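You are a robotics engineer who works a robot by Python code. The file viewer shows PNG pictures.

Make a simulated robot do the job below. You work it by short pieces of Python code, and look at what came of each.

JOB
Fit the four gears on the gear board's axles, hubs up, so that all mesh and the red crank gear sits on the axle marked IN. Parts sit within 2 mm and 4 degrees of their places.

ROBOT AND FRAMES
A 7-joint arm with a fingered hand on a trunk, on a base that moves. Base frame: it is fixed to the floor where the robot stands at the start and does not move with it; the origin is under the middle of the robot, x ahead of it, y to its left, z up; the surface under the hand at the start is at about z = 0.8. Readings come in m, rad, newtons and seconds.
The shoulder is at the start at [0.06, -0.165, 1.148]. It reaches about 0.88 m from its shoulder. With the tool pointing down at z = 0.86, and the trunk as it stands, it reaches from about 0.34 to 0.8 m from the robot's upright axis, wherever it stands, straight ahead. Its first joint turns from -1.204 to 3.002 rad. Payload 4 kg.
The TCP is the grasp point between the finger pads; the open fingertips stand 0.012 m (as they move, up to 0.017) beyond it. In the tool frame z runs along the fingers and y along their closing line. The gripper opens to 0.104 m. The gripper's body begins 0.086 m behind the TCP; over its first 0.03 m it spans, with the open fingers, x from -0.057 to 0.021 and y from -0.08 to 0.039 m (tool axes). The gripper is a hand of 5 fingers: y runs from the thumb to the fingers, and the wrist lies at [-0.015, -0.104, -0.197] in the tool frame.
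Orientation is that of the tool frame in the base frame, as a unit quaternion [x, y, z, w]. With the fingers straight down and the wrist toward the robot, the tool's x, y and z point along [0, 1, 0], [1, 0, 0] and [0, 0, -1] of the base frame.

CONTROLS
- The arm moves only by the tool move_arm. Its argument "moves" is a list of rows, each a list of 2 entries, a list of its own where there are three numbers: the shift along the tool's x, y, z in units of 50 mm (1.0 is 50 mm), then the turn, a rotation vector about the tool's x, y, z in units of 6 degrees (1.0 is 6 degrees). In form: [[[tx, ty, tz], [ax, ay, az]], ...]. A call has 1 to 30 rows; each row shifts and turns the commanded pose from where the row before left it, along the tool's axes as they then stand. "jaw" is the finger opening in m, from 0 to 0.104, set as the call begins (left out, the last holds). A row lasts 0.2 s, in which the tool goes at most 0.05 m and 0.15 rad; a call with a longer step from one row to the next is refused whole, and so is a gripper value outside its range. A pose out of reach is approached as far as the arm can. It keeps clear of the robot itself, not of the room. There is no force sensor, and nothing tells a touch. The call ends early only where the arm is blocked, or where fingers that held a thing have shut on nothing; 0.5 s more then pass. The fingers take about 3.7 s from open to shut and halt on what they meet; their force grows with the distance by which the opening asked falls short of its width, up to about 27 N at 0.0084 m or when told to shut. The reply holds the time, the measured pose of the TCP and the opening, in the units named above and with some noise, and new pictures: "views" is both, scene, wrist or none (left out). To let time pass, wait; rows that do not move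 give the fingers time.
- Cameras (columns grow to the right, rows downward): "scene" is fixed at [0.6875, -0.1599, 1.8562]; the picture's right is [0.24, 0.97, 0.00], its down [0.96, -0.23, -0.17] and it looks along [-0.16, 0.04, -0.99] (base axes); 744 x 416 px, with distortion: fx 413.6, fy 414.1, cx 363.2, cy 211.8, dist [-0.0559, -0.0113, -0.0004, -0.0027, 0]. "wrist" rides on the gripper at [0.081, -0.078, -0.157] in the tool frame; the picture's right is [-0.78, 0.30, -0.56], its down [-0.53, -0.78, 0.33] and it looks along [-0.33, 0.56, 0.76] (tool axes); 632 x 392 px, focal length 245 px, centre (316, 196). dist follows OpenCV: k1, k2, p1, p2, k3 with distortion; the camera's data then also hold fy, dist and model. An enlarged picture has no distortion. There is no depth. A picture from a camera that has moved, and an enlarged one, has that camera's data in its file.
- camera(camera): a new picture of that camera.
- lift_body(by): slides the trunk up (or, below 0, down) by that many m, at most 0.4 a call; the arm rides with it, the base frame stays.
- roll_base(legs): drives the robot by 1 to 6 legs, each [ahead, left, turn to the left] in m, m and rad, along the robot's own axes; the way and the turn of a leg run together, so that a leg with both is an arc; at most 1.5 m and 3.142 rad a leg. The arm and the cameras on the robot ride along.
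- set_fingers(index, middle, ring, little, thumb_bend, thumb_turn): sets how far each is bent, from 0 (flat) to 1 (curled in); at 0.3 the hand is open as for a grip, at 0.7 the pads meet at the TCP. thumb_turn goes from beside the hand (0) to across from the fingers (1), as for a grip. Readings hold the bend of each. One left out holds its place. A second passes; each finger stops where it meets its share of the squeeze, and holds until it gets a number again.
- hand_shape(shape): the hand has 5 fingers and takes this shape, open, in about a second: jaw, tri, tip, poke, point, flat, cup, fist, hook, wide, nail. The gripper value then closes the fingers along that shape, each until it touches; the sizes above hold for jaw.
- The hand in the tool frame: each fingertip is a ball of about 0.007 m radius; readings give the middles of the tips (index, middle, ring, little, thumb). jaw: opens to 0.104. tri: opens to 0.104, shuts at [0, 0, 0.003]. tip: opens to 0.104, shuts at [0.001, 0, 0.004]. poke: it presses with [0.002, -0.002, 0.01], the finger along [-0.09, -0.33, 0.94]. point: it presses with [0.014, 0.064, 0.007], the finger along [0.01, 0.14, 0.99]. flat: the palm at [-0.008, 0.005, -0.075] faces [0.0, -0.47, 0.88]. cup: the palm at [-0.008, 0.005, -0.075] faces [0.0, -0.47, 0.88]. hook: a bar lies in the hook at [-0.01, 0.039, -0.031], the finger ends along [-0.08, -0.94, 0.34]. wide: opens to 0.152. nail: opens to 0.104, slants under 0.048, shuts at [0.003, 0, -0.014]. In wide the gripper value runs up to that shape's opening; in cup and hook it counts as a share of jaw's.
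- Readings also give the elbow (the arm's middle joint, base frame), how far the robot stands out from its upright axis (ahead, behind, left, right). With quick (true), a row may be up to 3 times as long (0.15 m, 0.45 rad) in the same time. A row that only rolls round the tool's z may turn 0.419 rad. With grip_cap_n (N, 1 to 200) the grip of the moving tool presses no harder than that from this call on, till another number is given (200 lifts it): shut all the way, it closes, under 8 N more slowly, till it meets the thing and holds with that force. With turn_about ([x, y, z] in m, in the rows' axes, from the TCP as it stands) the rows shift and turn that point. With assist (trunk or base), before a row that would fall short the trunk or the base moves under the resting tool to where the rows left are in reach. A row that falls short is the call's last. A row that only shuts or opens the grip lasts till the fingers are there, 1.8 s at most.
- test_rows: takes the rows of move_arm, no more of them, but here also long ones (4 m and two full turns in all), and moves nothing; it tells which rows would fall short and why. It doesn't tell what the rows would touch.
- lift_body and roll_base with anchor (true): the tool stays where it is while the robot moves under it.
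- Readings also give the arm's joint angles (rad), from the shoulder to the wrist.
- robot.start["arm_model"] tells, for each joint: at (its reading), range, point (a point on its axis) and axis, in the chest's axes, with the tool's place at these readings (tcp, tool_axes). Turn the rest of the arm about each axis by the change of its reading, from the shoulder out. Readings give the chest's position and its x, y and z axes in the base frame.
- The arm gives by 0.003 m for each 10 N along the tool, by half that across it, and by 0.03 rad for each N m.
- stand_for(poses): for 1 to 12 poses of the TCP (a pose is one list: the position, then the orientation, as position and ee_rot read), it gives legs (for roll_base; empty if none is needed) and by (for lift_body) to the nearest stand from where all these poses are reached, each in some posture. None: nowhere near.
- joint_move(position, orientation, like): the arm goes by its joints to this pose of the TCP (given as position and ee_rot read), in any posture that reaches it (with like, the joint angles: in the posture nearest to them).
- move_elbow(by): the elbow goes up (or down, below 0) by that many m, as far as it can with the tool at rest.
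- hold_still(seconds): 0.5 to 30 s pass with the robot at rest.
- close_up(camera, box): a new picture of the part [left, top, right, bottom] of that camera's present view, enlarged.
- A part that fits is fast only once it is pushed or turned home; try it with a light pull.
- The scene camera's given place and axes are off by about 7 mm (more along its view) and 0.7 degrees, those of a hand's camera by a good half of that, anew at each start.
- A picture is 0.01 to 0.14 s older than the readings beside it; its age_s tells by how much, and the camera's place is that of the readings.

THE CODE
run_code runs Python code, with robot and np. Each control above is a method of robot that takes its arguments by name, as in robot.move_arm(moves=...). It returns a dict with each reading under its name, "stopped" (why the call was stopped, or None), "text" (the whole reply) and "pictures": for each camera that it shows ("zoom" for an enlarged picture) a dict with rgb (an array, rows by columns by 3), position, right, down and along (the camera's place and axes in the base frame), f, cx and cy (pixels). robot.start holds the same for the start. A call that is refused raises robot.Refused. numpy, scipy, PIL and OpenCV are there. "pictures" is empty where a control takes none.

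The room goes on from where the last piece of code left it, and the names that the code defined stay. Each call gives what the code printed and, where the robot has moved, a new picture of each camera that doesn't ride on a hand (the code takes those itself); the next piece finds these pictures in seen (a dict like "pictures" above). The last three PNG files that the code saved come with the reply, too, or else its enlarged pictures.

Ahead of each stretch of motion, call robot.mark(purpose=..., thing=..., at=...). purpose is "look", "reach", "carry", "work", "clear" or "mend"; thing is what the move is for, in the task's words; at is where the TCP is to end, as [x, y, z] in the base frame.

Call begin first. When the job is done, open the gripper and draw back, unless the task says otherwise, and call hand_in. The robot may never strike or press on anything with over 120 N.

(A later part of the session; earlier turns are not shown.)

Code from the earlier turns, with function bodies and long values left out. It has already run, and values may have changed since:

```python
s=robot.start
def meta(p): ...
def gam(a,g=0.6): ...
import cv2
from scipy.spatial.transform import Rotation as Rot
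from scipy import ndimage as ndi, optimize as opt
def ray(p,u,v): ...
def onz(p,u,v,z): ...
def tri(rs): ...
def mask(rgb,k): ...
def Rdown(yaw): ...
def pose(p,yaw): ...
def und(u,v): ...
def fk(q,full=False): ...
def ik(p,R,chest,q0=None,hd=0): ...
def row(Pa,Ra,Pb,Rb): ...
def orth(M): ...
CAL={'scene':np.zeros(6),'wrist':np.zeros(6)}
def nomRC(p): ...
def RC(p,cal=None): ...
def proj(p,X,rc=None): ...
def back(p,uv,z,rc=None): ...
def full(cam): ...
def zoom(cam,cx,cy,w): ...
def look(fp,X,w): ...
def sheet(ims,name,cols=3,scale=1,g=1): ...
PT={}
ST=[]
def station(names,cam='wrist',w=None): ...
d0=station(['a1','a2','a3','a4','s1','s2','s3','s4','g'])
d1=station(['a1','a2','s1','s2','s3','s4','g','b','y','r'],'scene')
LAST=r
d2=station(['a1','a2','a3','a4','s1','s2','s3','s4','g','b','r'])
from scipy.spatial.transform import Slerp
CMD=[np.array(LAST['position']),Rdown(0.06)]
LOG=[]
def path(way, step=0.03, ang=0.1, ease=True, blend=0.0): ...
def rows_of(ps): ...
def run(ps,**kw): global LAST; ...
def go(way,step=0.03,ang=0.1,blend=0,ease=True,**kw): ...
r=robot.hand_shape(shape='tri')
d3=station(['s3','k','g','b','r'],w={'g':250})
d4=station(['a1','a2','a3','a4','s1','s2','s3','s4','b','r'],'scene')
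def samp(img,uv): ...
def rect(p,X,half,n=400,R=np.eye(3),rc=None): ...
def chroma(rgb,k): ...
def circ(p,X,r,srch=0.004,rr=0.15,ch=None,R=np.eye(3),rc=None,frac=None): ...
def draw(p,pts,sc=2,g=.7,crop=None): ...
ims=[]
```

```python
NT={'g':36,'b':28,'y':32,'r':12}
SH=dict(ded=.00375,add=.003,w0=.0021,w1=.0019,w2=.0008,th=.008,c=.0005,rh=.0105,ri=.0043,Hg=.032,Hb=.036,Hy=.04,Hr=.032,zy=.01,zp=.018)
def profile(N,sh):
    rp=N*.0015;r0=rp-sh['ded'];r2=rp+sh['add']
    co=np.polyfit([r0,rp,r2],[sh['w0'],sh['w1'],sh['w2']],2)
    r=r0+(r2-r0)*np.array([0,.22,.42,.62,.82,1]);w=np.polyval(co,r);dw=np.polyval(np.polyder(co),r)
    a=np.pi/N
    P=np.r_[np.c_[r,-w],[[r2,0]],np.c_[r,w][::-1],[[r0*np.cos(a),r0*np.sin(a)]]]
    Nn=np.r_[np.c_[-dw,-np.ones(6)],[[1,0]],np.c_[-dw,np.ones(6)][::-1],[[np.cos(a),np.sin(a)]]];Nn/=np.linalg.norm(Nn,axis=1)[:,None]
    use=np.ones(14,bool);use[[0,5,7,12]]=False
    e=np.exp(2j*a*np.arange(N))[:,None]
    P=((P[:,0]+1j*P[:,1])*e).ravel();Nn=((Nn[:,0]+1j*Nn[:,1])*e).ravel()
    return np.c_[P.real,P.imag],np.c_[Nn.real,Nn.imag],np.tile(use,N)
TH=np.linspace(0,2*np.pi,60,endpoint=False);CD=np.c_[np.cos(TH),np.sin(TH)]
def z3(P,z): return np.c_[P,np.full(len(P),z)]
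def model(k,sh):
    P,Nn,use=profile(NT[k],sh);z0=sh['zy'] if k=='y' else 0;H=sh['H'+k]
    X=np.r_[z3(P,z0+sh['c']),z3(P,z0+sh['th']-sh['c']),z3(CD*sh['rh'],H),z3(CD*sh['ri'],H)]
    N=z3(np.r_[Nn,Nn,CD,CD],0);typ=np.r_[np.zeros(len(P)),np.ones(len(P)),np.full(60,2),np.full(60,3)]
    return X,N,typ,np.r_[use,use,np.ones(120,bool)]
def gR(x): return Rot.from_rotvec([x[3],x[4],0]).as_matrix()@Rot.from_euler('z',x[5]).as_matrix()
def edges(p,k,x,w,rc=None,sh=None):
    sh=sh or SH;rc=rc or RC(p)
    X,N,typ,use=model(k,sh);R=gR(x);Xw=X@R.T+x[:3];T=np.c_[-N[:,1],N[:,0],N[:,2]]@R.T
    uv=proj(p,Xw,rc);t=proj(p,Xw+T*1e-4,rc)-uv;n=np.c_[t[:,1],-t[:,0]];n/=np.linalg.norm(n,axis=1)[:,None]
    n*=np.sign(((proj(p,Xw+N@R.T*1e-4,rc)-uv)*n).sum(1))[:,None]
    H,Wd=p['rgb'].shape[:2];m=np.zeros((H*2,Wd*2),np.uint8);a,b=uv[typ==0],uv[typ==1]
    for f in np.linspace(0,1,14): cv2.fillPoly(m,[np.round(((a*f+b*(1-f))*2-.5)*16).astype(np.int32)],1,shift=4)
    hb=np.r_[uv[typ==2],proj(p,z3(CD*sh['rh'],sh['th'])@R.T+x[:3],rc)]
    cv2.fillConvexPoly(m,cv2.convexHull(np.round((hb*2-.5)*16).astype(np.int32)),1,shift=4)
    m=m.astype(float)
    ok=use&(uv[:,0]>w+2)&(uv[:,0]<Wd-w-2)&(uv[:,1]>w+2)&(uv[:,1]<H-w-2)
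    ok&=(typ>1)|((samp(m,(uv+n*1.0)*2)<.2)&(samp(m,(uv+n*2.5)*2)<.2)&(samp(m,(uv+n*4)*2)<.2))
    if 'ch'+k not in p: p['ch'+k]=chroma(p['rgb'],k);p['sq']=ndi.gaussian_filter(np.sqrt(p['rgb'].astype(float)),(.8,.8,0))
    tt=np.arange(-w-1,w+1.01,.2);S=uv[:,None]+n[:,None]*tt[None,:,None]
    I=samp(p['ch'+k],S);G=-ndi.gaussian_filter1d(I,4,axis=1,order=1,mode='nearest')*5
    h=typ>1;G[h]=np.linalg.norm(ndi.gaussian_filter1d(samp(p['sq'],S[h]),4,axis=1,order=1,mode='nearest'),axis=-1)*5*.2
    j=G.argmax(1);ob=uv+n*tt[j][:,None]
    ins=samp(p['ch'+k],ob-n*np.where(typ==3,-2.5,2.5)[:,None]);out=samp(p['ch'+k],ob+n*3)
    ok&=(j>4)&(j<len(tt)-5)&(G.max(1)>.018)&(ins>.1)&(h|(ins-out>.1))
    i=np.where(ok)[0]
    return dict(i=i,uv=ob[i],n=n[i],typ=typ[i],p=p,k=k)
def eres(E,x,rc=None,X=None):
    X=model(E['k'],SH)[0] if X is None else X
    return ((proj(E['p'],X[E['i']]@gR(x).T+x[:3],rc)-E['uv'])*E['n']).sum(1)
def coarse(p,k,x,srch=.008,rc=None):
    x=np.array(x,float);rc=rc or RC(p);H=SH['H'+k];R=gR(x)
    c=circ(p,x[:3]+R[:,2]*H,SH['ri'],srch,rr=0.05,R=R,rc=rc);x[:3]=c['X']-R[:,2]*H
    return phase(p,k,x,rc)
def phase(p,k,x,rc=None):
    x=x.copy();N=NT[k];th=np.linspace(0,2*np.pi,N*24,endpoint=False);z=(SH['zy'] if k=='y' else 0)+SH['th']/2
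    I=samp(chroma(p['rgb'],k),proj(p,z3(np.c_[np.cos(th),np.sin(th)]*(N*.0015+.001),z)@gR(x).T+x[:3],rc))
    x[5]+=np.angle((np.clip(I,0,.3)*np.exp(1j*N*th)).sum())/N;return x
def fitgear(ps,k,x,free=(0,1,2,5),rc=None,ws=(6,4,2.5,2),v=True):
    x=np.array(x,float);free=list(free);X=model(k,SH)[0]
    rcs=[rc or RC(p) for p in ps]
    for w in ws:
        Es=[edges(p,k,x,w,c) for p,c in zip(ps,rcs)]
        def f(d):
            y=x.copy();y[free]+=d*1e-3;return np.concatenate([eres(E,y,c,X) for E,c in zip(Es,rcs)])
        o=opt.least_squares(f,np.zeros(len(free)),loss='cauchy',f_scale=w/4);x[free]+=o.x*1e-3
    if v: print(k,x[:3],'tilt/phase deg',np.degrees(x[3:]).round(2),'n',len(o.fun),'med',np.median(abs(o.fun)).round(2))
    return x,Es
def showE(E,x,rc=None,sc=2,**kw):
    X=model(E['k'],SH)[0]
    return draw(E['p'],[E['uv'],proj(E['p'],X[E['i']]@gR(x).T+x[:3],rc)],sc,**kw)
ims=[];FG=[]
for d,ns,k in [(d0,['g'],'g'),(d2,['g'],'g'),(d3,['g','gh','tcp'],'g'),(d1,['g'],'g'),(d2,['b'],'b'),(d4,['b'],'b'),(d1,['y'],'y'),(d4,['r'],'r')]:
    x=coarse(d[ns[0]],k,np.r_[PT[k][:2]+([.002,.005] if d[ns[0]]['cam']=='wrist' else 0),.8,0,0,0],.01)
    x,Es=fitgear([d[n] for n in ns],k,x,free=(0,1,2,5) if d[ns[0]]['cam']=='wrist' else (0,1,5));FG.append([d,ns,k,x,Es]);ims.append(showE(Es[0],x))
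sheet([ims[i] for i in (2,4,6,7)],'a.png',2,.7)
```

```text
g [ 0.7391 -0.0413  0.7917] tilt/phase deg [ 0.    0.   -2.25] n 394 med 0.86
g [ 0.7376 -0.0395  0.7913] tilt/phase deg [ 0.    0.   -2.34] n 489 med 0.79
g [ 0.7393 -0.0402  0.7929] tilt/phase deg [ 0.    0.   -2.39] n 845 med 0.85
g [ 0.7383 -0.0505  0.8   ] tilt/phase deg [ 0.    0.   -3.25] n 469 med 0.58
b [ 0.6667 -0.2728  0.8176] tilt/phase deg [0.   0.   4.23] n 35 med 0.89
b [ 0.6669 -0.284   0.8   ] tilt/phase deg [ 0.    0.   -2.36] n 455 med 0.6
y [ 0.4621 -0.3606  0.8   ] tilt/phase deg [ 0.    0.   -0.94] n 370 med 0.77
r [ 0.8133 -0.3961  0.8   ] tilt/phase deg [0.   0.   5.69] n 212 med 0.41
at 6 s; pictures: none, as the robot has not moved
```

View /workdir/runs/start0/a.png

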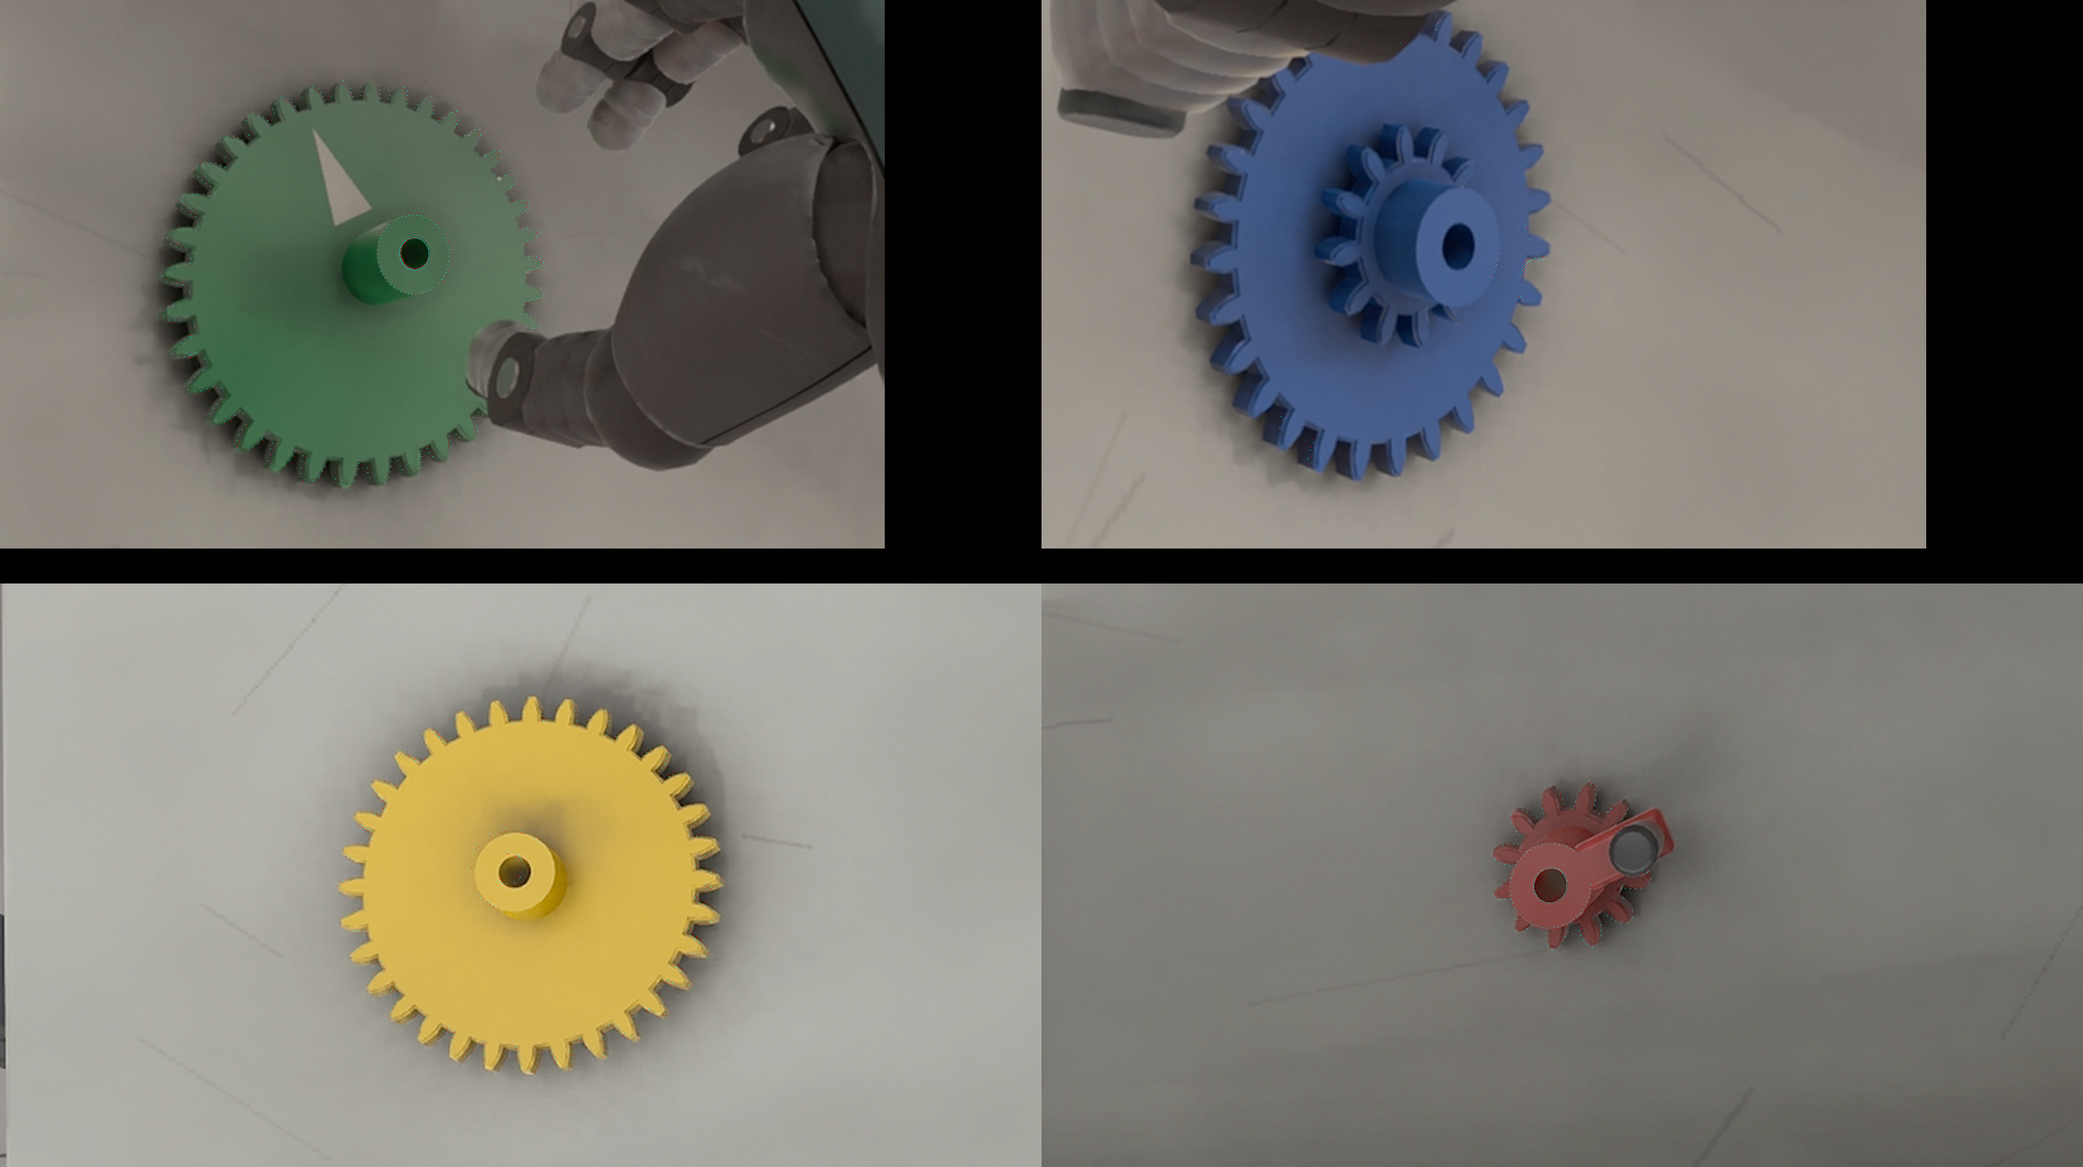

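```python
from scipy.sparse import lil_matrix
PAR={};PRI={}
def addp(n,v,sig,mean=None):
    PAR[n]=np.atleast_1d(np.array(v,float));PRI[n]=(PAR[n].copy() if mean is None else np.atleast_1d(np.array(mean,float)),np.broadcast_to(sig,PAR[n].shape).astype(float))
addp('scene',np.zeros(6),[.007,.007,.012,.012,.012,.012]);addp('wrist',np.zeros(6),[.0035,.0035,.005,.007,.007,.007])
addp('zt',.795,.03);addp('zb',.81,.03);addp('ha',.031,.003)
SK=list(SH);addp('sh',[SH[k] for k in SK],[{'add':.0001,'c':.0002}.get(k,.003) for k in SK])
for n in('a1','a2','a3','a4','k'): addp(n,PT[n][:2],.05)
for n in('s1','s2','s3','s4'): addp(n,PT[n][:2],.05)
addp('hs',0.,.001)
for k,i in(('g',2),('b',5),('y',6),('r',7)): addp(k,FG[i][3][[0,1,5]],[.05,.05,1])
def sid(d): return 'st%d'%[i for i,e in enumerate(ST) if e is d][0]
def stRC(d,P=None):
    P=P or PAR;p=d['full']
    if 'nom' not in p: p['nom']=nomRC(p)
    R,C=p['nom'];c=P[p['cam']]
    if p['cam']=='wrist':
        n=sid(d)
        if n not in PAR: addp(n,np.zeros(6),[.0007]*3+[.002]*3)
        e=P.get(n,PAR[n]);R=Rot.from_rotvec(e[3:]).as_matrix()@R;C=C+e[:3]
    return R@Rot.from_rotvec(c[3:]).as_matrix(),C+R@c[:3]
def lm(n,P=None):
    P=P or PAR
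    if n[0]=='a': return np.r_[P[n],P['zb']]
    if n[0]=='t': return np.r_[P['a'+n[1]],P['zb']+P['ha']]
    if n[0]=='s': return np.r_[P[n],P['zb']+P['hs']]
    return np.r_[P[n][:2],P['zt']]
def lmdep(n): return {'a':[n,'zb'],'t':['a'+n[1:],'zb','ha'],'s':[n,'zb','hs']}.get(n[0],[n,'zt'])
def gx(k,P=None):
    P=P or PAR;return np.r_[P[k][:2],P['zt'],0,0,P[k][2]]
def cdep(d): stRC(d);return [d['full']['cam']]+([sid(d)] if d['full']['cam']=='wrist' else [])
OBS={}
def obs_pt(d,n,c,sig=.4):
    OBS[(sid(d),n)]=(cdep(d)+lmdep(n),lambda P:(proj(c['p'],lm(n,P),stRC(d,P))-c['uv'])/sig)
def obs_gear(d,n,E,sig=1.5):
    k=E['k'];OBS[(sid(d),n)]=(cdep(d)+[k,'zt','sh'],lambda P:eres(E,gx(k,P),stRC(d,P),model(k,dict(zip(SK,P['sh'])))[0])/sig)
def BA(it=5,v=True):
    global COV,IDX
    names=list(PAR);IDX={};o=0
    for n in names: IDX[n]=np.arange(o,o+len(PAR[n]));o+=len(PAR[n])
    for _ in range(it):
        H=np.zeros((o,o));g=np.zeros(o)
        for n in names:
            w=1/PRI[n][1]**2;H[IDX[n],IDX[n]]+=w;g[IDX[n]]+=w*(PAR[n]-PRI[n][0])
        for key,(dep,f) in OBS.items():
            r=f(PAR);J=[]
            for n in dep:
                for j in range(len(PAR[n])):
                    Q=dict(PAR);Q[n]=PAR[n].copy();Q[n][j]+=1e-6;J.append((f(Q)-r)/1e-6)
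            J=np.array(J).T;w=1/(1+(r/(0.5 if len(r)>12 else 3))**2);ii=np.concatenate([IDX[n] for n in dep])
            H[np.ix_(ii,ii)]+=J.T@(J*w[:,None]);g[ii]+=J.T@(w*r)
        dx=-np.linalg.solve(H,g)
        for n in names: PAR[n]=PAR[n]+dx[IDX[n]]
    COV=np.linalg.inv(H);SH.update(zip(SK,PAR['sh']));CAL.update(scene=PAR['scene'],wrist=PAR['wrist'])
    for n in PT:
        if n in PAR: PT[n]=lm(n)+([0,0,.008] if n in NT else 0)
    if v:
        for n in (names if v is True else v): print(n,(PAR[n]*1e3).round(2),'+-',(np.sqrt(np.diag(COV))[IDX[n]]*1e3).round(2))
        if v is True: print({k:round(float(np.median(abs(f(PAR)))),2) for k,(dep,f) in OBS.items()})
def add_axles(d,ns=('a1','a2','a3','a4'),srch=.008,base=True):
    ims=[]
    for n in ns:
        if n not in d: continue
        rc=stRC(d);c=circ(d[n],lm(n),0.009,srch,rr=.04,ch='y',rc=rc);t=circ(d[n],(c['X'] if c['q']>.45 else lm(n))+[0,0,PAR['ha'][0]],0.0022,0.002,rr=.05,rc=rc)
        if c['q']>.45 and base: obs_pt(d,n,c,.7)
        if t['q']>.7: obs_pt(d,'t'+n[1],t,.3)
        print(n,((c['X']-lm(n))*1e3).round(2),round(c['q'],2),((t['X']-lm('t'+n[1]))*1e3).round(2),round(t['q'],2))
        ims.append(draw(d[n],[c['ring'],t['ring']],sc=1))
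    return ims
add_axles(d0);add_axles(d4)
ims=[]
for d,ns in((d0,['s2','s3','k']),(d2,['s3','k']),(d4,['s1','s2','s4']),(d1,['s3','k'])):
    for n in ns:
        c=circ(d[n],lm(n)+([0,.007,0] if d[n]['cam']=='wrist' else 0),.004 if n!='k' else .0046,.007,rr=.08);print(n,c['X'],c['r'],c['q'])
        ims.append(draw(d[n],[c['ring']],sc=3,crop=(c['uv'],120)))
        if n!='k': obs_pt(d,n,c,1.)
sheet(ims,'a.png',5)
for i in(0,1,2,3,5,6,7):
    d,ns,k,x,Es=FG[i]
    for n,E in zip(ns,Es): obs_gear(d,n,E)
BA(v=False)
GO=[(d,n,k) for d,ns,k,x,Es in FG for n in ns]
x,Es=fitgear([d2['b']],'b',gx('b'),free=(0,1,5),rc=stRC(d2),ws=(10,6,4,2));obs_gear(d2,'b',Es[0]);BA(v=False)
def refresh(w=2.5):
    for d,n,k in GO: obs_gear(d,n,edges(d[n],k,gx(k),w,stRC(d)))
refresh(5);BA(v=False);refresh(2.5);BA();print(SK)
```

```text
a1 [ 0.   -0.17  0.  ] 0.82 [ 0.18 -0.07  0.  ] 1.0
a2 [ 0.03 -0.07  0.  ] 1.0 [0.17 0.   0.  ] 1.0
a3 [-0.03 -0.1   0.  ] 1.0 [0.2  0.12 0.  ] 1.0
a4 [0.03 0.05 0.  ] 0.93 [0.23 0.34 0.  ] 1.0
a1 [ 1.23 -4.09  0.  ] 0.83 [ 1.25 -3.59  0.  ] 1.0
a2 [ 0.53 -5.2   0.  ] 0.83 [ 0.58 -4.76  0.  ] 1.0
a3 [-0.92 -5.52  0.  ] 0.83 [-0.91 -5.07  0.  ] 1.0
a4 [-1.71 -6.54  0.  ] 0.85 [-1.68 -6.14  0.  ] 1.0
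s2 [0.6232 0.1968 0.81  ] 0.004003005165495831 0.9166666666666666
s3 [ 0.5757 -0.108   0.81  ] 0.0039045384112095633 0.7638888888888888
k [ 0.6168 -0.1306  0.795 ] 0.004135167541536402 0.25
s3 [ 0.5751 -0.1062  0.81  ] 0.00396203350609293 0.9305555555555556
k [ 0.6155 -0.1287  0.795 ] 0.003993537456954155 0.3611111111111111
s1 [0.4772 0.2179 0.81  ] 0.0040628994450654585 0.9444444444444444
s2 [0.627  0.1923 0.81  ] 0.004034650252442908 0.875
s4 [ 0.4233 -0.0913  0.81  ] 0.004025401095353909 0.9583333333333334
s3 [ 0.5737 -0.117   0.81  ] 0.0040218223231344025 0.9444444444444444
k [ 0.6146 -0.1395  0.795 ] 0.004167166598297398 0.3333333333333333
b [ 0.6716 -0.2729  0.7982] tilt/phase deg [ 0.    0.   -1.49] n 326 med 0.46
scene [  1.25  -0.07  11.58  -2.56   7.39 -13.84] +- [3.34 3.8  4.   1.43 1.62 5.01]
wrist [ 1.02  0.15 -1.03  4.57  2.95  4.26] +- [3.17 3.12 4.2  3.03 2.2  4.  ]
zt [801.34] +- [4.06]
zb [807.41] +- [4.08]
ha [31.29] +- [0.29]
sh [ 3.26  2.87  2.76  2.14  0.9   1.82  0.63 10.59  4.14 27.61 28.07 38.55 29.11 19.53 18.  ] +- [0.08 0.08 0.07 0.03 0.06 0.41 0.2  0.03 0.02 0.25 0.25 1.2  0.5  1.21 3.  ]
a1 [528.95 159.65] +- [3.51 3.26]
a2 [544.67 101.08] +- [3.45 3.24]
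a3 [510.27  43.89] +- [3.41 3.26]
a4 [523.54 -24.67] +- [3.4  3.25]
k [ 614.69 -140.05] +- [50. 50.]
s1 [477.01 223.78] +- [3.64 3.36]
s2 [626.18 200.28] +- [3.57 3.24]
s3 [ 577.32 -108.02] +- [3.43 3.24]
s4 [428.02 -84.36] +- [3.46 3.4 ]
hs [-0.32] +- [0.69]
g [739.84 -39.9  -44.24] +- [3.4  3.26 5.1 ]
b [ 671.86 -272.31  -28.63] +- [3.64 3.26 5.12]
y [ 472.41 -348.5    -6.09] +- [3.8  3.36 5.14]
r [ 817.99 -381.35  108.59] +- [3.88 3.42 6.28]
st0 [-0.67  0.31  0.4   2.55  0.41 -0.69] +- [0.51 0.57 0.47 1.4  1.36 1.19]
st2 [ 0.25 -0.2   0.35 -1.47 -1.1  -0.3 ] +- [0.52 0.5  0.47 1.35 1.39 1.19]
st3 [ 0.42 -0.14 -0.71 -0.96  0.15  0.85] +- [0.48 0.51 0.49 1.41 1.41 1.22]
{('st0', 'a1'): 0.11, ('st0', 't1'): 0.14, ('st0', 'a2'): 0.21, ('st0', 't2'): 0.09, ('st0', 'a3'): 0.43, ('st0', 't3'): 0.2, ('st0', 'a4'): 0.66, ('st0', 't4'): 0.2, ('st4', 'a1'): 0.06, ('st4', 't1'): 0.42, ('st4', 'a2'): 0.04, ('st4', 't2'): 0.24, ('st4', 'a3'): 0.21, ('st4', 't3'): 0.04, ('st4', 'a4'): 0.19, ('st4', 't4'): 0.26, ('st0', 's2'): 0.06, ('st0', 's3'): 0.3, ('st2', 's3'): 0.21, ('st4', 's1'): 0.0, ('st4', 's2'): 0.09, ('st4', 's4'): 0.0, ('st1', 's3'): 0.09, ('st0', 'g'): 0.29, ('st2', 'g'): 0.21, ('st3', 'g'): 0.26, ('st3', 'gh'): 0.18, ('st3', 'tcp'): 0.2, ('st1', 'g'): 0.17, ('st4', 'b'): 0.15, ('st1', 'y'): 0.29, ('st4', 'r'): 0.19, ('st2', 'b'): 0.28}
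['ded', 'add', 'w0', 'w1', 'w2', 'th', 'c', 'rh', 'ri', 'Hg', 'Hb', 'Hy', 'Hr', 'zy', 'zp']
at 6 s; pictures: a.png
```

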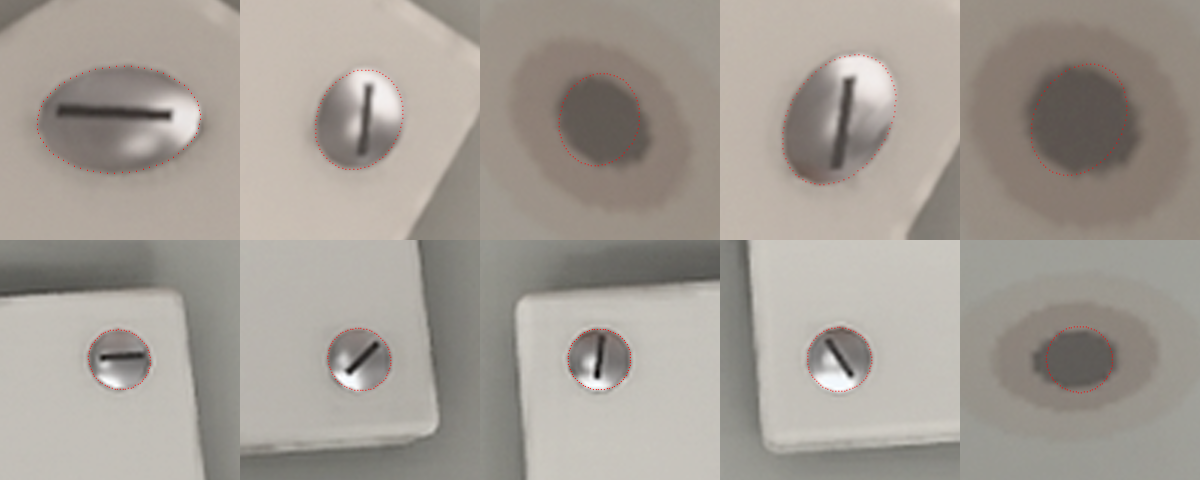

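```python
def toolpose(r): return np.array(r['position']),Rot.from_quat(r['ee_rot']).as_matrix()
# nominal camera in tool frame
for r,d in((s,d0),(LAST,d3)):
    P,R=toolpose(r);Rc,C=nomRC(d['full']);print(R.T@(C-P),(R.T@Rc).T.ravel())
def ball(p,X,rad,rc):
    v=X-rc[1];v/=np.linalg.norm(v);a=np.cross(v,[1,0,0]);a/=np.linalg.norm(a);b=np.cross(v,a)
    t=np.linspace(0,2*np.pi,240);return proj(p,X+rad*(np.outer(np.cos(t),a)+np.outer(np.sin(t),b)),rc)
P,R=toolpose(LAST);Rc,C=nomRC(d3['full']);Pn=C-R@np.array([.081,-.078,-.157]);print(P,Pn)
tips=Pn+np.array(LAST['fingertips'])@R.T
d3['f1']=zoom('wrist',325,205,105);d3['f2']=zoom('wrist',305,285,105);d3['e']=zoom('wrist',225,290,105)
sf=full('scene');sh_=look(sf,tips[0],110)
ims=[draw(p,[ball(p,t,.007,stRC(d3)) for t in tips[[0,1,4]]],sc=1.5) for p in(d3['f1'],d3['f2'])]
ims.append(draw(d3['e'],[],sc=1.5,g=.45));ims.append(draw(sh_,[ball(sh_,t,.007,RC(sh_)) for t in tips[[0,1,4]]],sc=3,crop=(proj(sh_,tips[0]),290)))
sheet(ims,'a.png',2)
```

```text
[ 0.0807 -0.0766 -0.1566] [-0.7752  0.2966 -0.5578 -0.5353 -0.7773  0.3305 -0.3355  0.5548  0.7614]
[ 0.0811 -0.0769 -0.156 ] [-0.777   0.2945 -0.5563 -0.5329 -0.7781  0.3324 -0.335   0.5548  0.7616]
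[ 0.7406 -0.0457  0.8872] [ 0.7417 -0.0456  0.8862]
at 6 s; pictures: a.png
```

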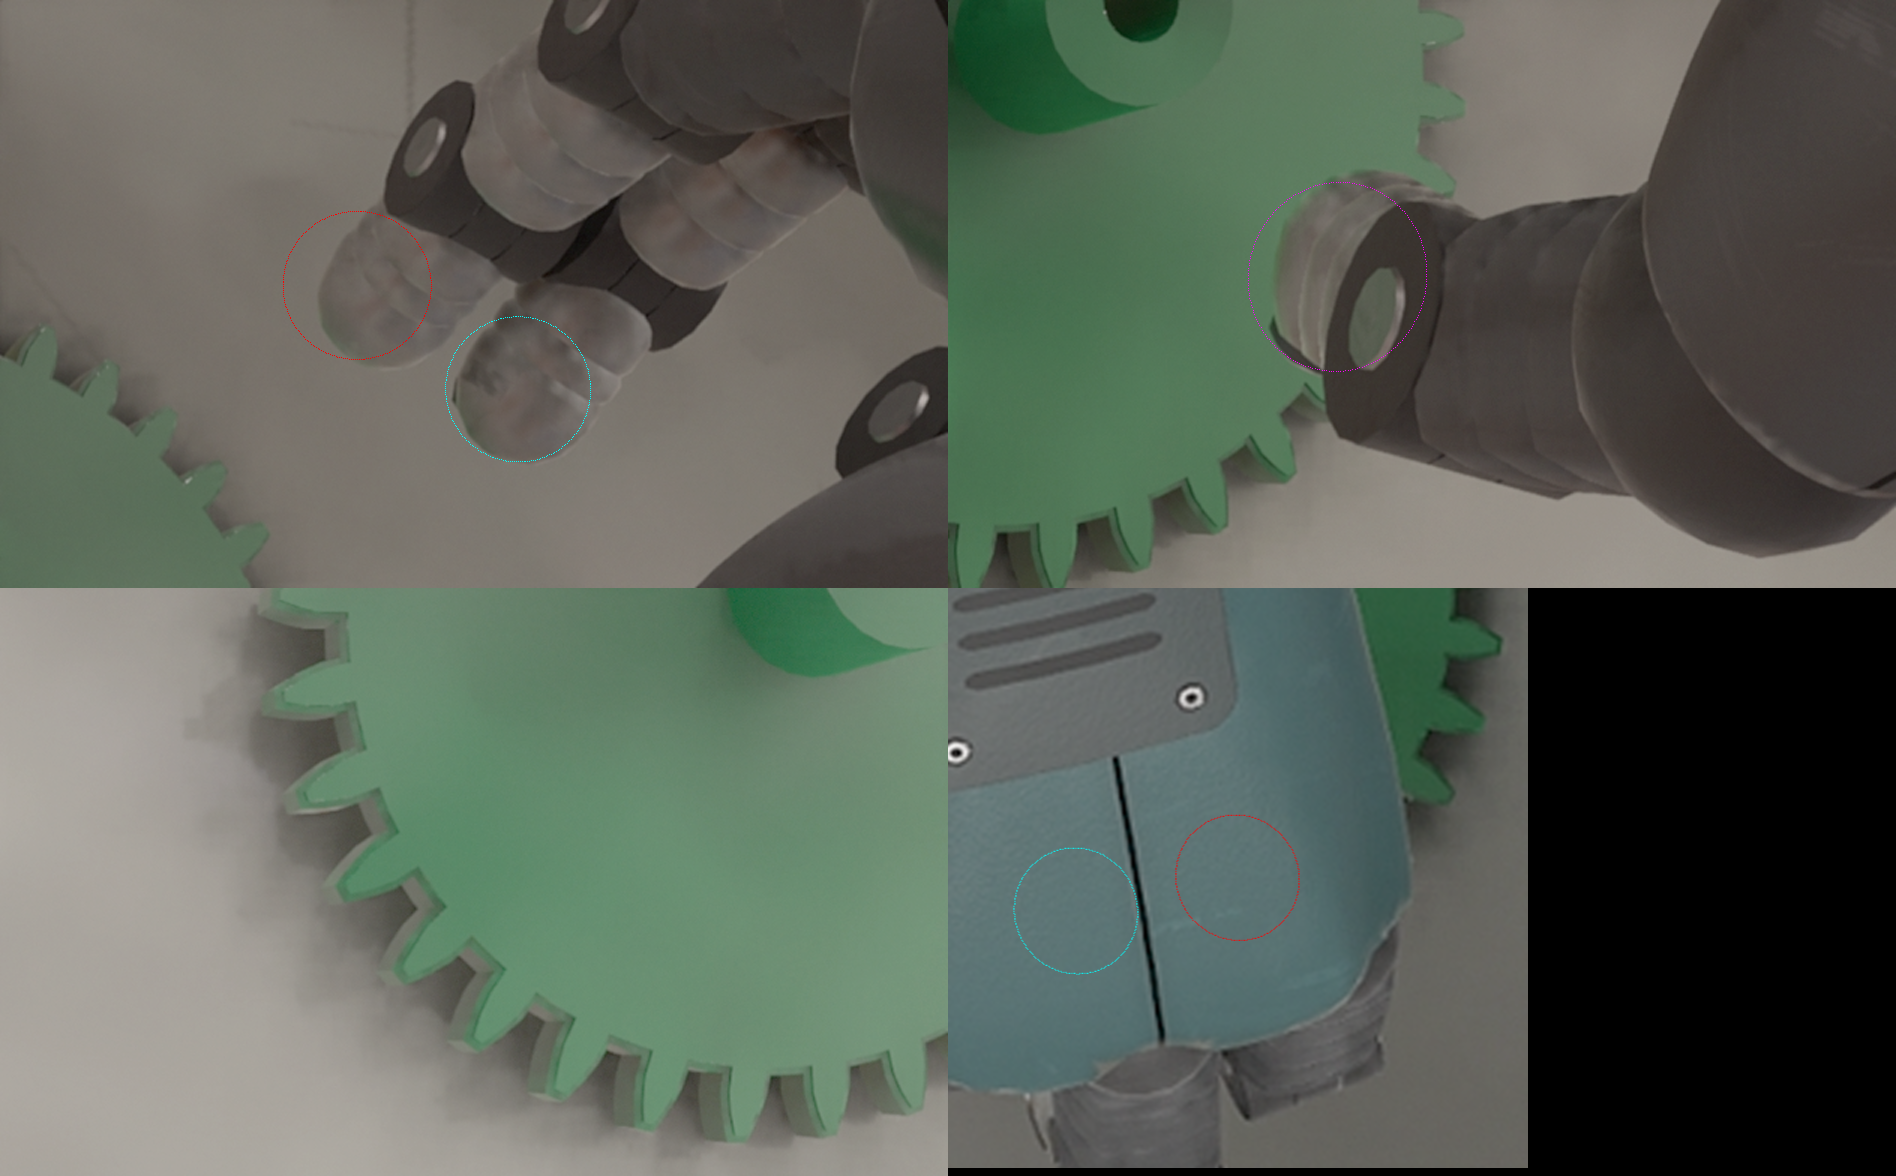

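```python
def camt(rgb,k):
    a=ndi.gaussian_filter(rgb.astype(float),(.6,.6,0));R,G,B=a[...,0],a[...,1],a[...,2]
    c={'y':(R+G)/2-B,'b':B-R,'g':G-R,'r':R-G}[k]
    hi_=np.percentile(c,99.7);return c/max(np.median(c[c>.5*hi_]) if hi_>0 else 1,12)*.35
def edges(p,k,x,w,rc=None,sh=None):
    sh=sh or SH;rc=rc or RC(p)
    X,N,typ,use=model(k,sh);R=gR(x);Xw=X@R.T+x[:3];T=np.c_[-N[:,1],N[:,0],N[:,2]]@R.T
    uv=proj(p,Xw,rc);t=proj(p,Xw+T*1e-4,rc)-uv;n=np.c_[t[:,1],-t[:,0]];n/=np.linalg.norm(n,axis=1)[:,None]
    n*=np.sign(((proj(p,Xw+N@R.T*1e-4,rc)-uv)*n).sum(1))[:,None]
    H,Wd=p['rgb'].shape[:2]
    ok=use&(typ>0)&(uv[:,0]>w+2)&(uv[:,0]<Wd-w-2)&(uv[:,1]>w+2)&(uv[:,1]<H-w-2)
    if 'ca'+k not in p: p['ca'+k]=camt(p['rgb'],k);p['sq']=ndi.gaussian_filter(np.sqrt(p['rgb'].astype(float)),(.8,.8,0))
    tt=np.arange(-w-1,w+1.01,.2);S=uv[:,None]+n[:,None]*tt[None,:,None]
    I=samp(p['ca'+k],S);G=-ndi.gaussian_filter1d(I,4,axis=1,order=1,mode='nearest')*5
    h=typ>1;G[h]=np.linalg.norm(ndi.gaussian_filter1d(samp(p['sq'],S[h]),4,axis=1,order=1,mode='nearest'),axis=-1)*5*.2
    j=G.argmax(1);ob=uv+n*tt[j][:,None]
    ins=samp(p['ca'+k],ob-n*np.where(typ==3,-2.5,2.5)[:,None]);out=samp(p['ca'+k],ob+n*3)
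    ok&=(j>4)&(j<len(tt)-5)&(G.max(1)>.018)&(ins>.1)&(h|(ins-out>.09))
    i=np.where(ok)[0]
    return dict(i=i,uv=ob[i],n=n[i],typ=typ[i],p=p,k=k)
def setsh(k,v,sig=None):
    i=SK.index(k);PAR['sh'][i]=v;PRI['sh'][0][i]=v;SH[k]=v
    if sig: PRI['sh'][1][i]=sig
dz=.008-SH['th'];setsh('th',.008,1e-6);setsh('c',.0003,1e-6);PAR['zt']-=dz
for k in 'gbyr': setsh('H'+k,SH['H'+k]+dz)
setsh('zy',.012,.005);setsh('add',.0028,.0002);setsh('ded',.0039,.0003)
GO+=[(d3,'e','g'),(d3,'f2','g')]
for w in(5,3,2.5): refresh(w);BA(v=False)
refresh(2);BA();print(SK);print([np.linalg.norm(PAR['a%d'%i]-PAR['a%d'%(i+1)]) for i in(1,2,3)])
sheet([showE(edges(d[n],k,gx(k),2,stRC(d)),gx(k),stRC(d),sc=1.25) for d,n,k in[(d3,'e','g'),(d3,'gh','g'),(d2,'b','b'),(d1,'y','y')]],'a.png',2)
```

```text
scene [  2.16   0.88  14.39  -0.03   7.82 -14.41] +- [3.38 3.82 4.08 1.52 1.73 5.  ]
wrist [ 1.37  0.29 -1.55  3.15 -1.48  4.25] +- [3.17 3.13 4.2  3.01 2.15 4.  ]
zt [796.14] +- [4.09]
zb [810.1] +- [4.11]
ha [30.79] +- [0.29]
sh [ 3.71  2.63  2.45  1.95  0.86  8.    0.3  10.52  4.11 34.47 34.57 38.81 34.89 13.98 18.  ] +- [0.1  0.11 0.07 0.04 0.06 0.   0.   0.03 0.02 0.12 0.13 1.41 0.5  1.44 3.  ]
a1 [527.81 160.04] +- [3.51 3.27]
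a2 [543.49 101.69] +- [3.45 3.25]
a3 [509.26  44.74] +- [3.41 3.27]
a4 [522.51 -23.5 ] +- [3.4  3.26]
k [ 614.69 -140.05] +- [50. 50.]
s1 [475.96 223.94] +- [3.65 3.38]
s2 [624.53 200.52] +- [3.57 3.25]
s3 [ 575.98 -106.35] +- [3.43 3.24]
s4 [427.39 -82.92] +- [3.47 3.4 ]
hs [-0.61] +- [0.68]
g [737.81 -38.57 -43.9 ] +- [3.4  3.26 5.12]
b [ 670.25 -269.94  -27.9 ] +- [3.63 3.28 5.13]
y [ 470.33 -347.2    -5.49] +- [3.81 3.41 5.15]
r [ 815.85 -378.53  113.15] +- [3.89 3.46 6.83]
st0 [-0.4   0.46  0.24  1.75 -0.2  -1.06] +- [0.52 0.57 0.48 1.39 1.35 1.18]
st2 [ 0.3  -0.5   0.39 -0.91 -1.08 -0.29] +- [0.52 0.5  0.48 1.36 1.37 1.19]
st3 [ 0.1  -0.   -0.58 -0.48  1.03  1.27] +- [0.48 0.51 0.52 1.39 1.35 1.21]
{('st0', 'a1'): 0.25, ('st0', 't1'): 0.16, ('st0', 'a2'): 0.31, ('st0', 't2'): 0.21, ('st0', 'a3'): 0.51, ('st0', 't3'): 0.17, ('st0', 'a4'): 0.38, ('st0', 't4'): 0.06, ('st4', 'a1'): 0.2, ('st4', 't1'): 0.43, ('st4', 'a2'): 0.13, ('st4', 't2'): 0.35, ('st4', 'a3'): 0.23, ('st4', 't3'): 0.16, ('st4', 'a4'): 0.23, ('st4', 't4'): 0.42, ('st0', 's2'): 0.03, ('st0', 's3'): 0.46, ('st2', 's3'): 0.22, ('st4', 's1'): 0.0, ('st4', 's2'): 0.06, ('st4', 's4'): 0.0, ('st1', 's3'): 0.19, ('st0', 'g'): 0.15, ('st2', 'g'): 0.14, ('st3', 'g'): 0.27, ('st3', 'gh'): 0.13, ('st3', 'tcp'): 0.14, ('st1', 'g'): 0.14, ('st4', 'b'): 0.13, ('st1', 'y'): 0.13, ('st4', 'r'): 0.14, ('st2', 'b'): 0.15, ('st3', 'e'): 0.26, ('st3', 'f2'): 0.14}
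['ded', 'add', 'w0', 'w1', 'w2', 'th', 'c', 'rh', 'ri', 'Hg', 'Hb', 'Hy', 'Hr', 'zy', 'zp']
[np.float64(0.06042178555773612), np.float64(0.06644663287592967), np.float64(0.06950794448491601)]
at 6 s; pictures: a.png
```

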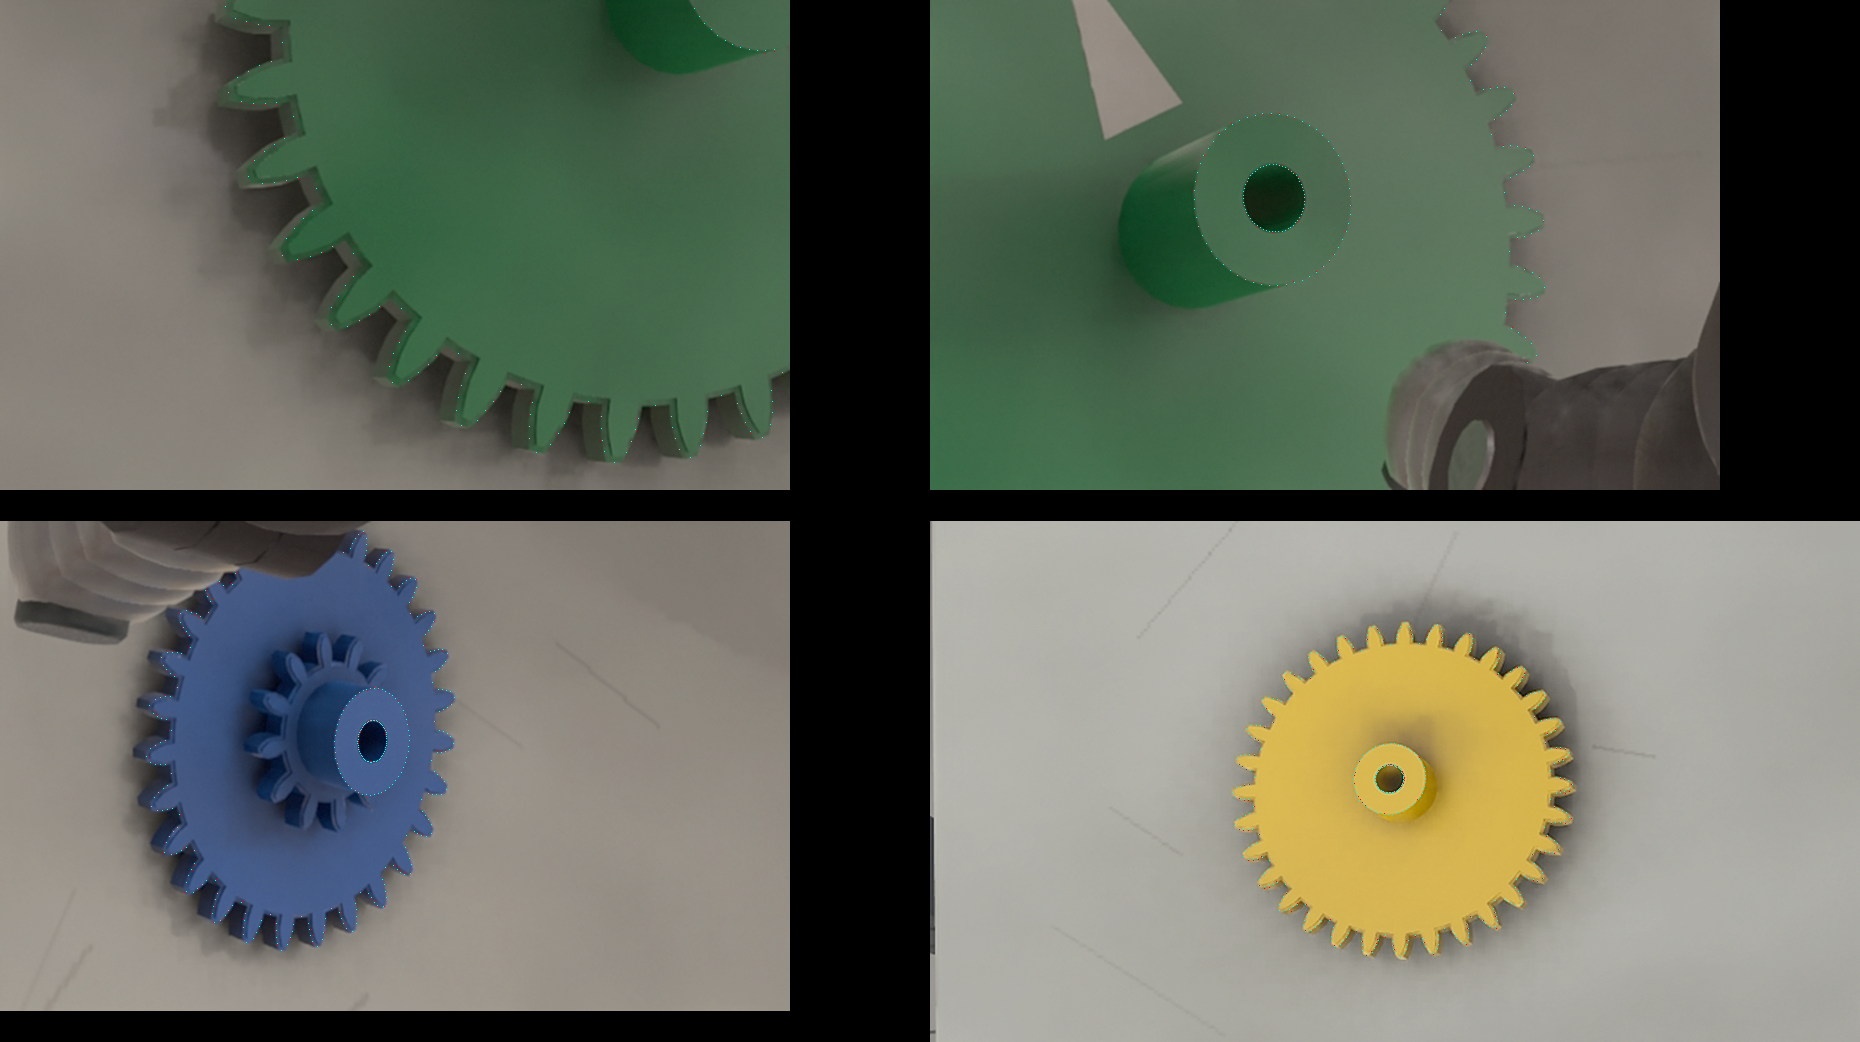

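```python
dz=.006-SH['th'];setsh('th',.006);PAR['zt']-=dz
for k in 'gbyr': setsh('H'+k,.0325,.001)
setsh('zy',.0075,.002)
CT=np.array([.081,-.0776,-.1567]);RT=orth(np.array([[-.7761,.2955,-.557],[-.5341,-.7777,.3315],[-.3352,.5548,.7615]]).T)
def camtool(P=None):
    c=(P or PAR)['wrist'];return RT@Rot.from_rotvec(c[3:]).as_matrix(),CT+RT@c[:3]
def sttool(d,rc=None):
    R,C=rc or stRC(d);Rt,Ct=camtool();Q=R@Rt.T;return C-Q@Ct,Q
ft=np.array(LAST['fingertips'])
for i,(n,uv) in {0:('f1',(388,298)),1:('f1',(525,392)),4:('f2',(410,272))}.items():
    OBS[('tip',i)]=(['wrist'],lambda P,i=i,n=n,uv=uv,ft=ft:(proj(d3[n],ft[i],camtool(P))-np.array(uv)/1.5)/13)
BA(v=['wrist','zt','zb','g','sh','st3'])
P,Q=sttool(d3);print(P,np.degrees(Rot.from_matrix(Q@CMD[1].T).as_rotvec()))
CMD[0]=P.copy()
tg=lm('g')+[0,0,.0265];print(tg)
robot.mark(purpose='reach',thing='green gear',at=tg.tolist())
go([(tg+[0,0,.028],Rdown(0)),(tg,Rdown(0))],step=.014,blend=.8,jaw=0.04)
def hand_station(extra=()):
    d=station(list(extra));d['w']=zoom('wrist',295,245,290);d['h']=zoom('wrist',312,240,105)
    d['q1']=zoom('wrist',270,200,130);d['q2']=zoom('wrist',260,280,130);return d
d5=hand_station()
sheet([d5[n] for n in('w','h','q1','q2')],'a.png',2,1.4,g=.7)
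```

```text
wrist [ 0.25 -0.46 -2.3   3.52 -1.58  4.07] +- [1.02 1.24 3.47 2.95 2.12 3.94]
zt [798.48] +- [3.07]
zb [810.28] +- [3.11]
g [737.71 -36.95 -43.56] +- [1.73 1.76 5.02]
sh [ 3.71  2.63  2.45  1.95  0.86  6.    0.3  10.52  4.11 32.45 32.59 32.54 32.79  9.7  18.  ] +- [0.1  0.1  0.07 0.04 0.06 0.   0.   0.03 0.02 0.11 0.13 0.79 0.45 0.83 3.  ]
st3 [ 0.1   0.08 -0.47 -0.62  1.09  1.25] +- [0.48 0.51 0.51 1.39 1.35 1.21]
[ 0.7413 -0.0454  0.8859] [0.1066 0.1175 0.011 ]
[ 0.7377 -0.0369  0.825 ]
t 7.3 stopped None pos [0.7361, -0.0388, 0.826] err mm [-1.6 -1.9  1. ] deg [0.08 0.08 0.  ] open 0.039 q [1.033, 0.408, -1.145, 1.492, 0.536, -1.325, 0.974] chest [0.092, -0.0163, 1.1482]
   tips [[0.0089, 0.0266, 0.0037], [-0.0095, 0.0268, 0.0045], [-0.0251, -0.0065, -0.0544], [-0.0372, -0.0085, -0.0615], [-0.0008, -0.0278, 0.0024]] [0.55, 0.55, 0.95, 0.96, 0.56, 1.0]
at 7 s; pictures: scene, a.png
```

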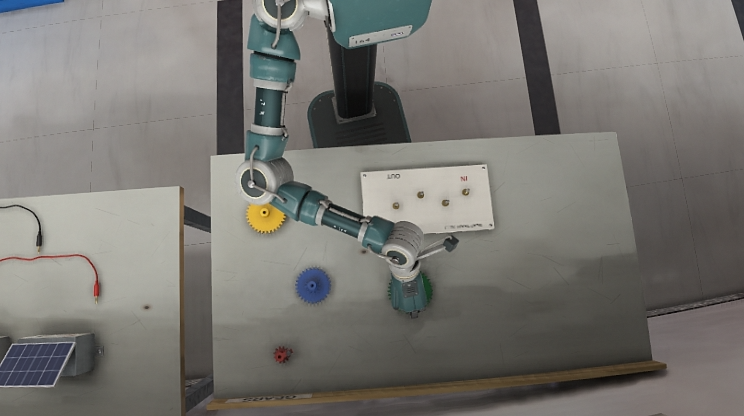

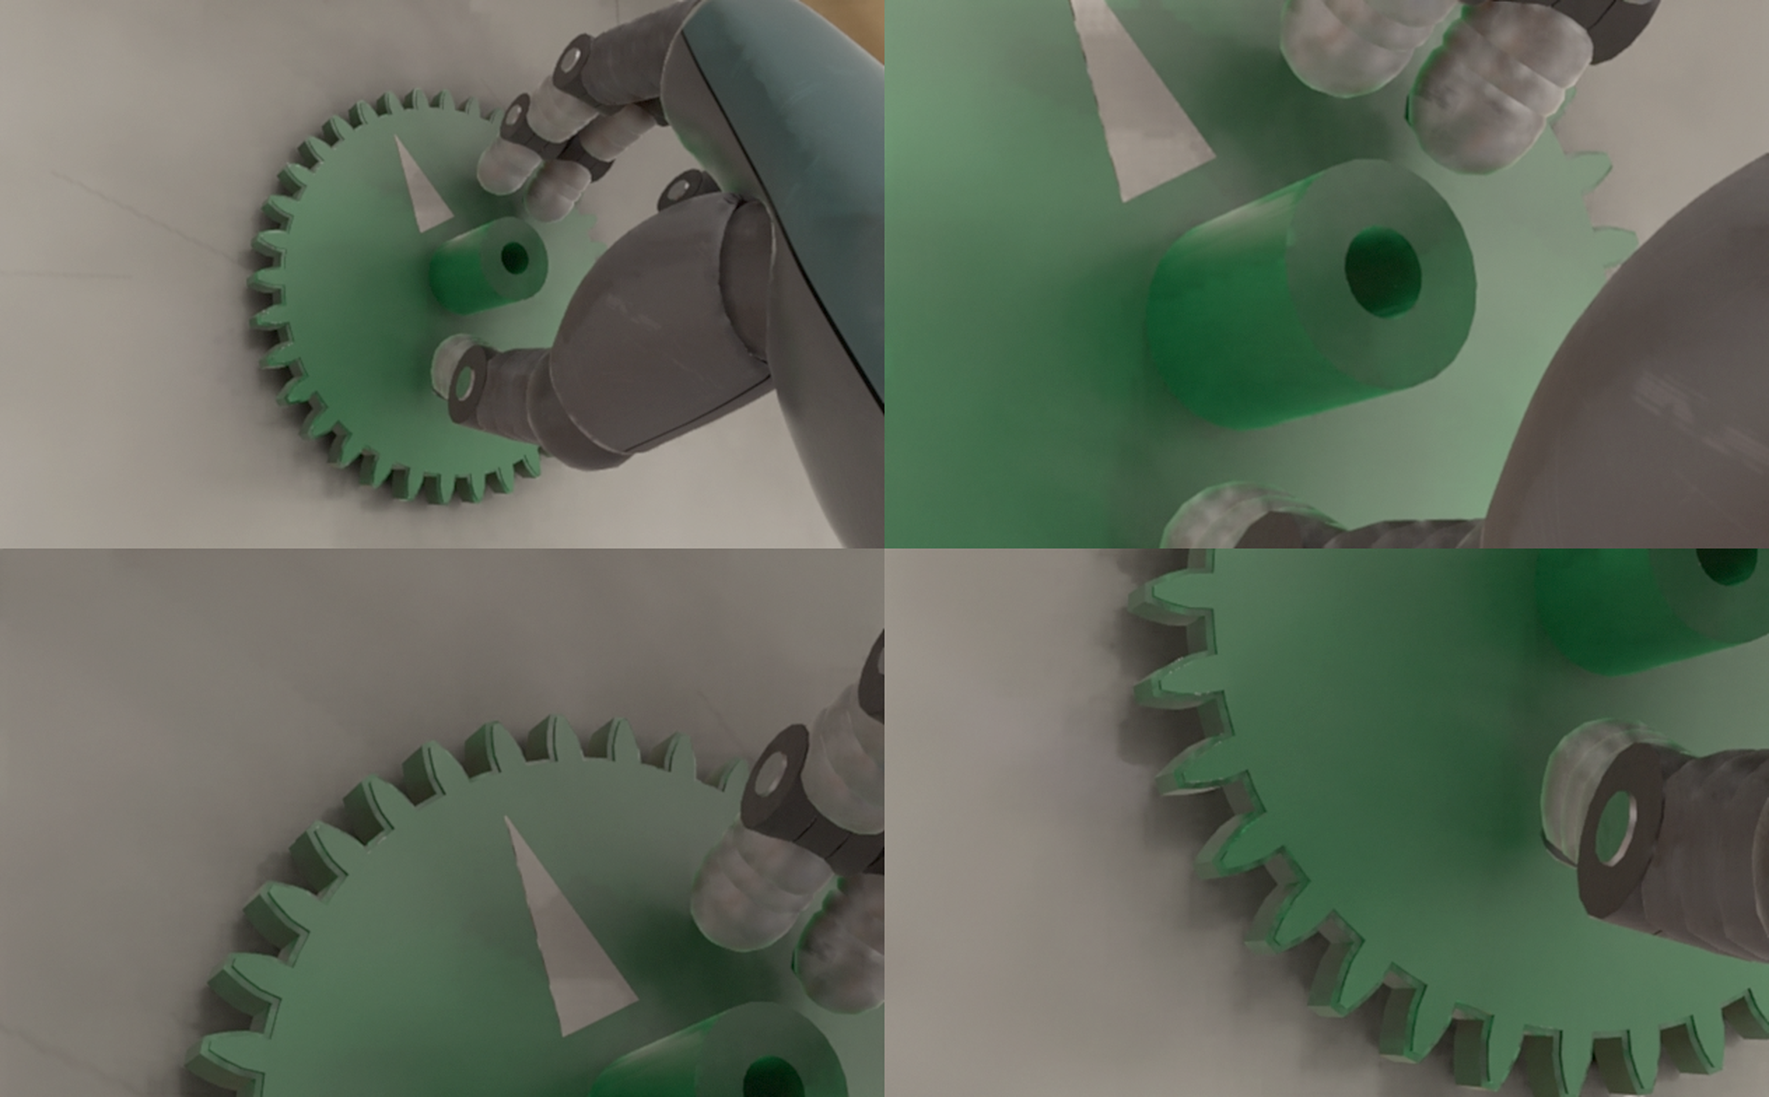

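```python
HN=('w','h','q1','q2')
def intool(d,x,rc=None):
    P,Q=sttool(d,rc);return Q.T@(x[:3]-P),Q.T@gR(x)
def add_gear(d,ns,k,srch=.005):
    x=coarse(d[ns[0]],k,gx(k),srch,stRC(d));x[5]=gx(k)[5]
    x,Es=fitgear([d[n] for n in ns],k,x,rc=stRC(d),ws=(8,5,3,2))
    for n,E in zip(ns,Es):
        obs_gear(d,n,E)
        if not any(a is d and b==n for a,b,c in GO): GO.append((d,n,k))
add_gear(d5,HN,'g');BA(3,v=['wrist','zt','zb','g','sh',sid(d5)])
def rep(d):
    P,Q=sttool(d);print('tool',P,'-cmd mm',((P-CMD[0])*1e3).round(2),'deg',np.degrees(Rot.from_matrix(Q@CMD[1].T).as_rotvec()).round(2))
rep(d5);print(intool(d5,gx('g'))[0]*1e3)
x5,_=fitgear([d5[n] for n in HN],'g',gx('g'),free=range(6),rc=stRC(d5),ws=(3,2))
```

```text
g [ 0.7375 -0.0371  0.7996] tilt/phase deg [ 0.    0.   -2.41] n 778 med 0.4
wrist [ 0.23 -0.48 -2.31  3.46 -1.42  4.29] +- [1.01 1.23 3.47 2.85 1.95 3.82]
zt [799.15] +- [3.03]
zb [810.87] +- [3.07]
g [737.55 -36.93 -43.45] +- [1.71 1.73 4.89]
sh [ 3.76  2.57  2.47  1.94  0.86  6.    0.3  10.5   4.11 32.4  32.55 32.51 32.75  9.67 18.  ] +- [0.09 0.1  0.06 0.03 0.06 0.   0.   0.02 0.02 0.08 0.13 0.79 0.45 0.83 3.  ]
st5 [ 0.19  0.09 -0.62  0.52 -0.   -0.98] +- [0.41 0.42 0.45 1.3  1.27 1.1 ]
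tool [ 0.7371 -0.0372  0.8252] -cmd mm [-0.64 -0.28  0.25] deg [0.06 0.12 0.  ]
[ 0.2741  0.5319 26.0782]
g [ 0.7375 -0.0369  0.7992] tilt/phase deg [ 0.   -0.01 -2.48] n 779 med 0.39
at 7 s; pictures: none, as the robot has not moved
```

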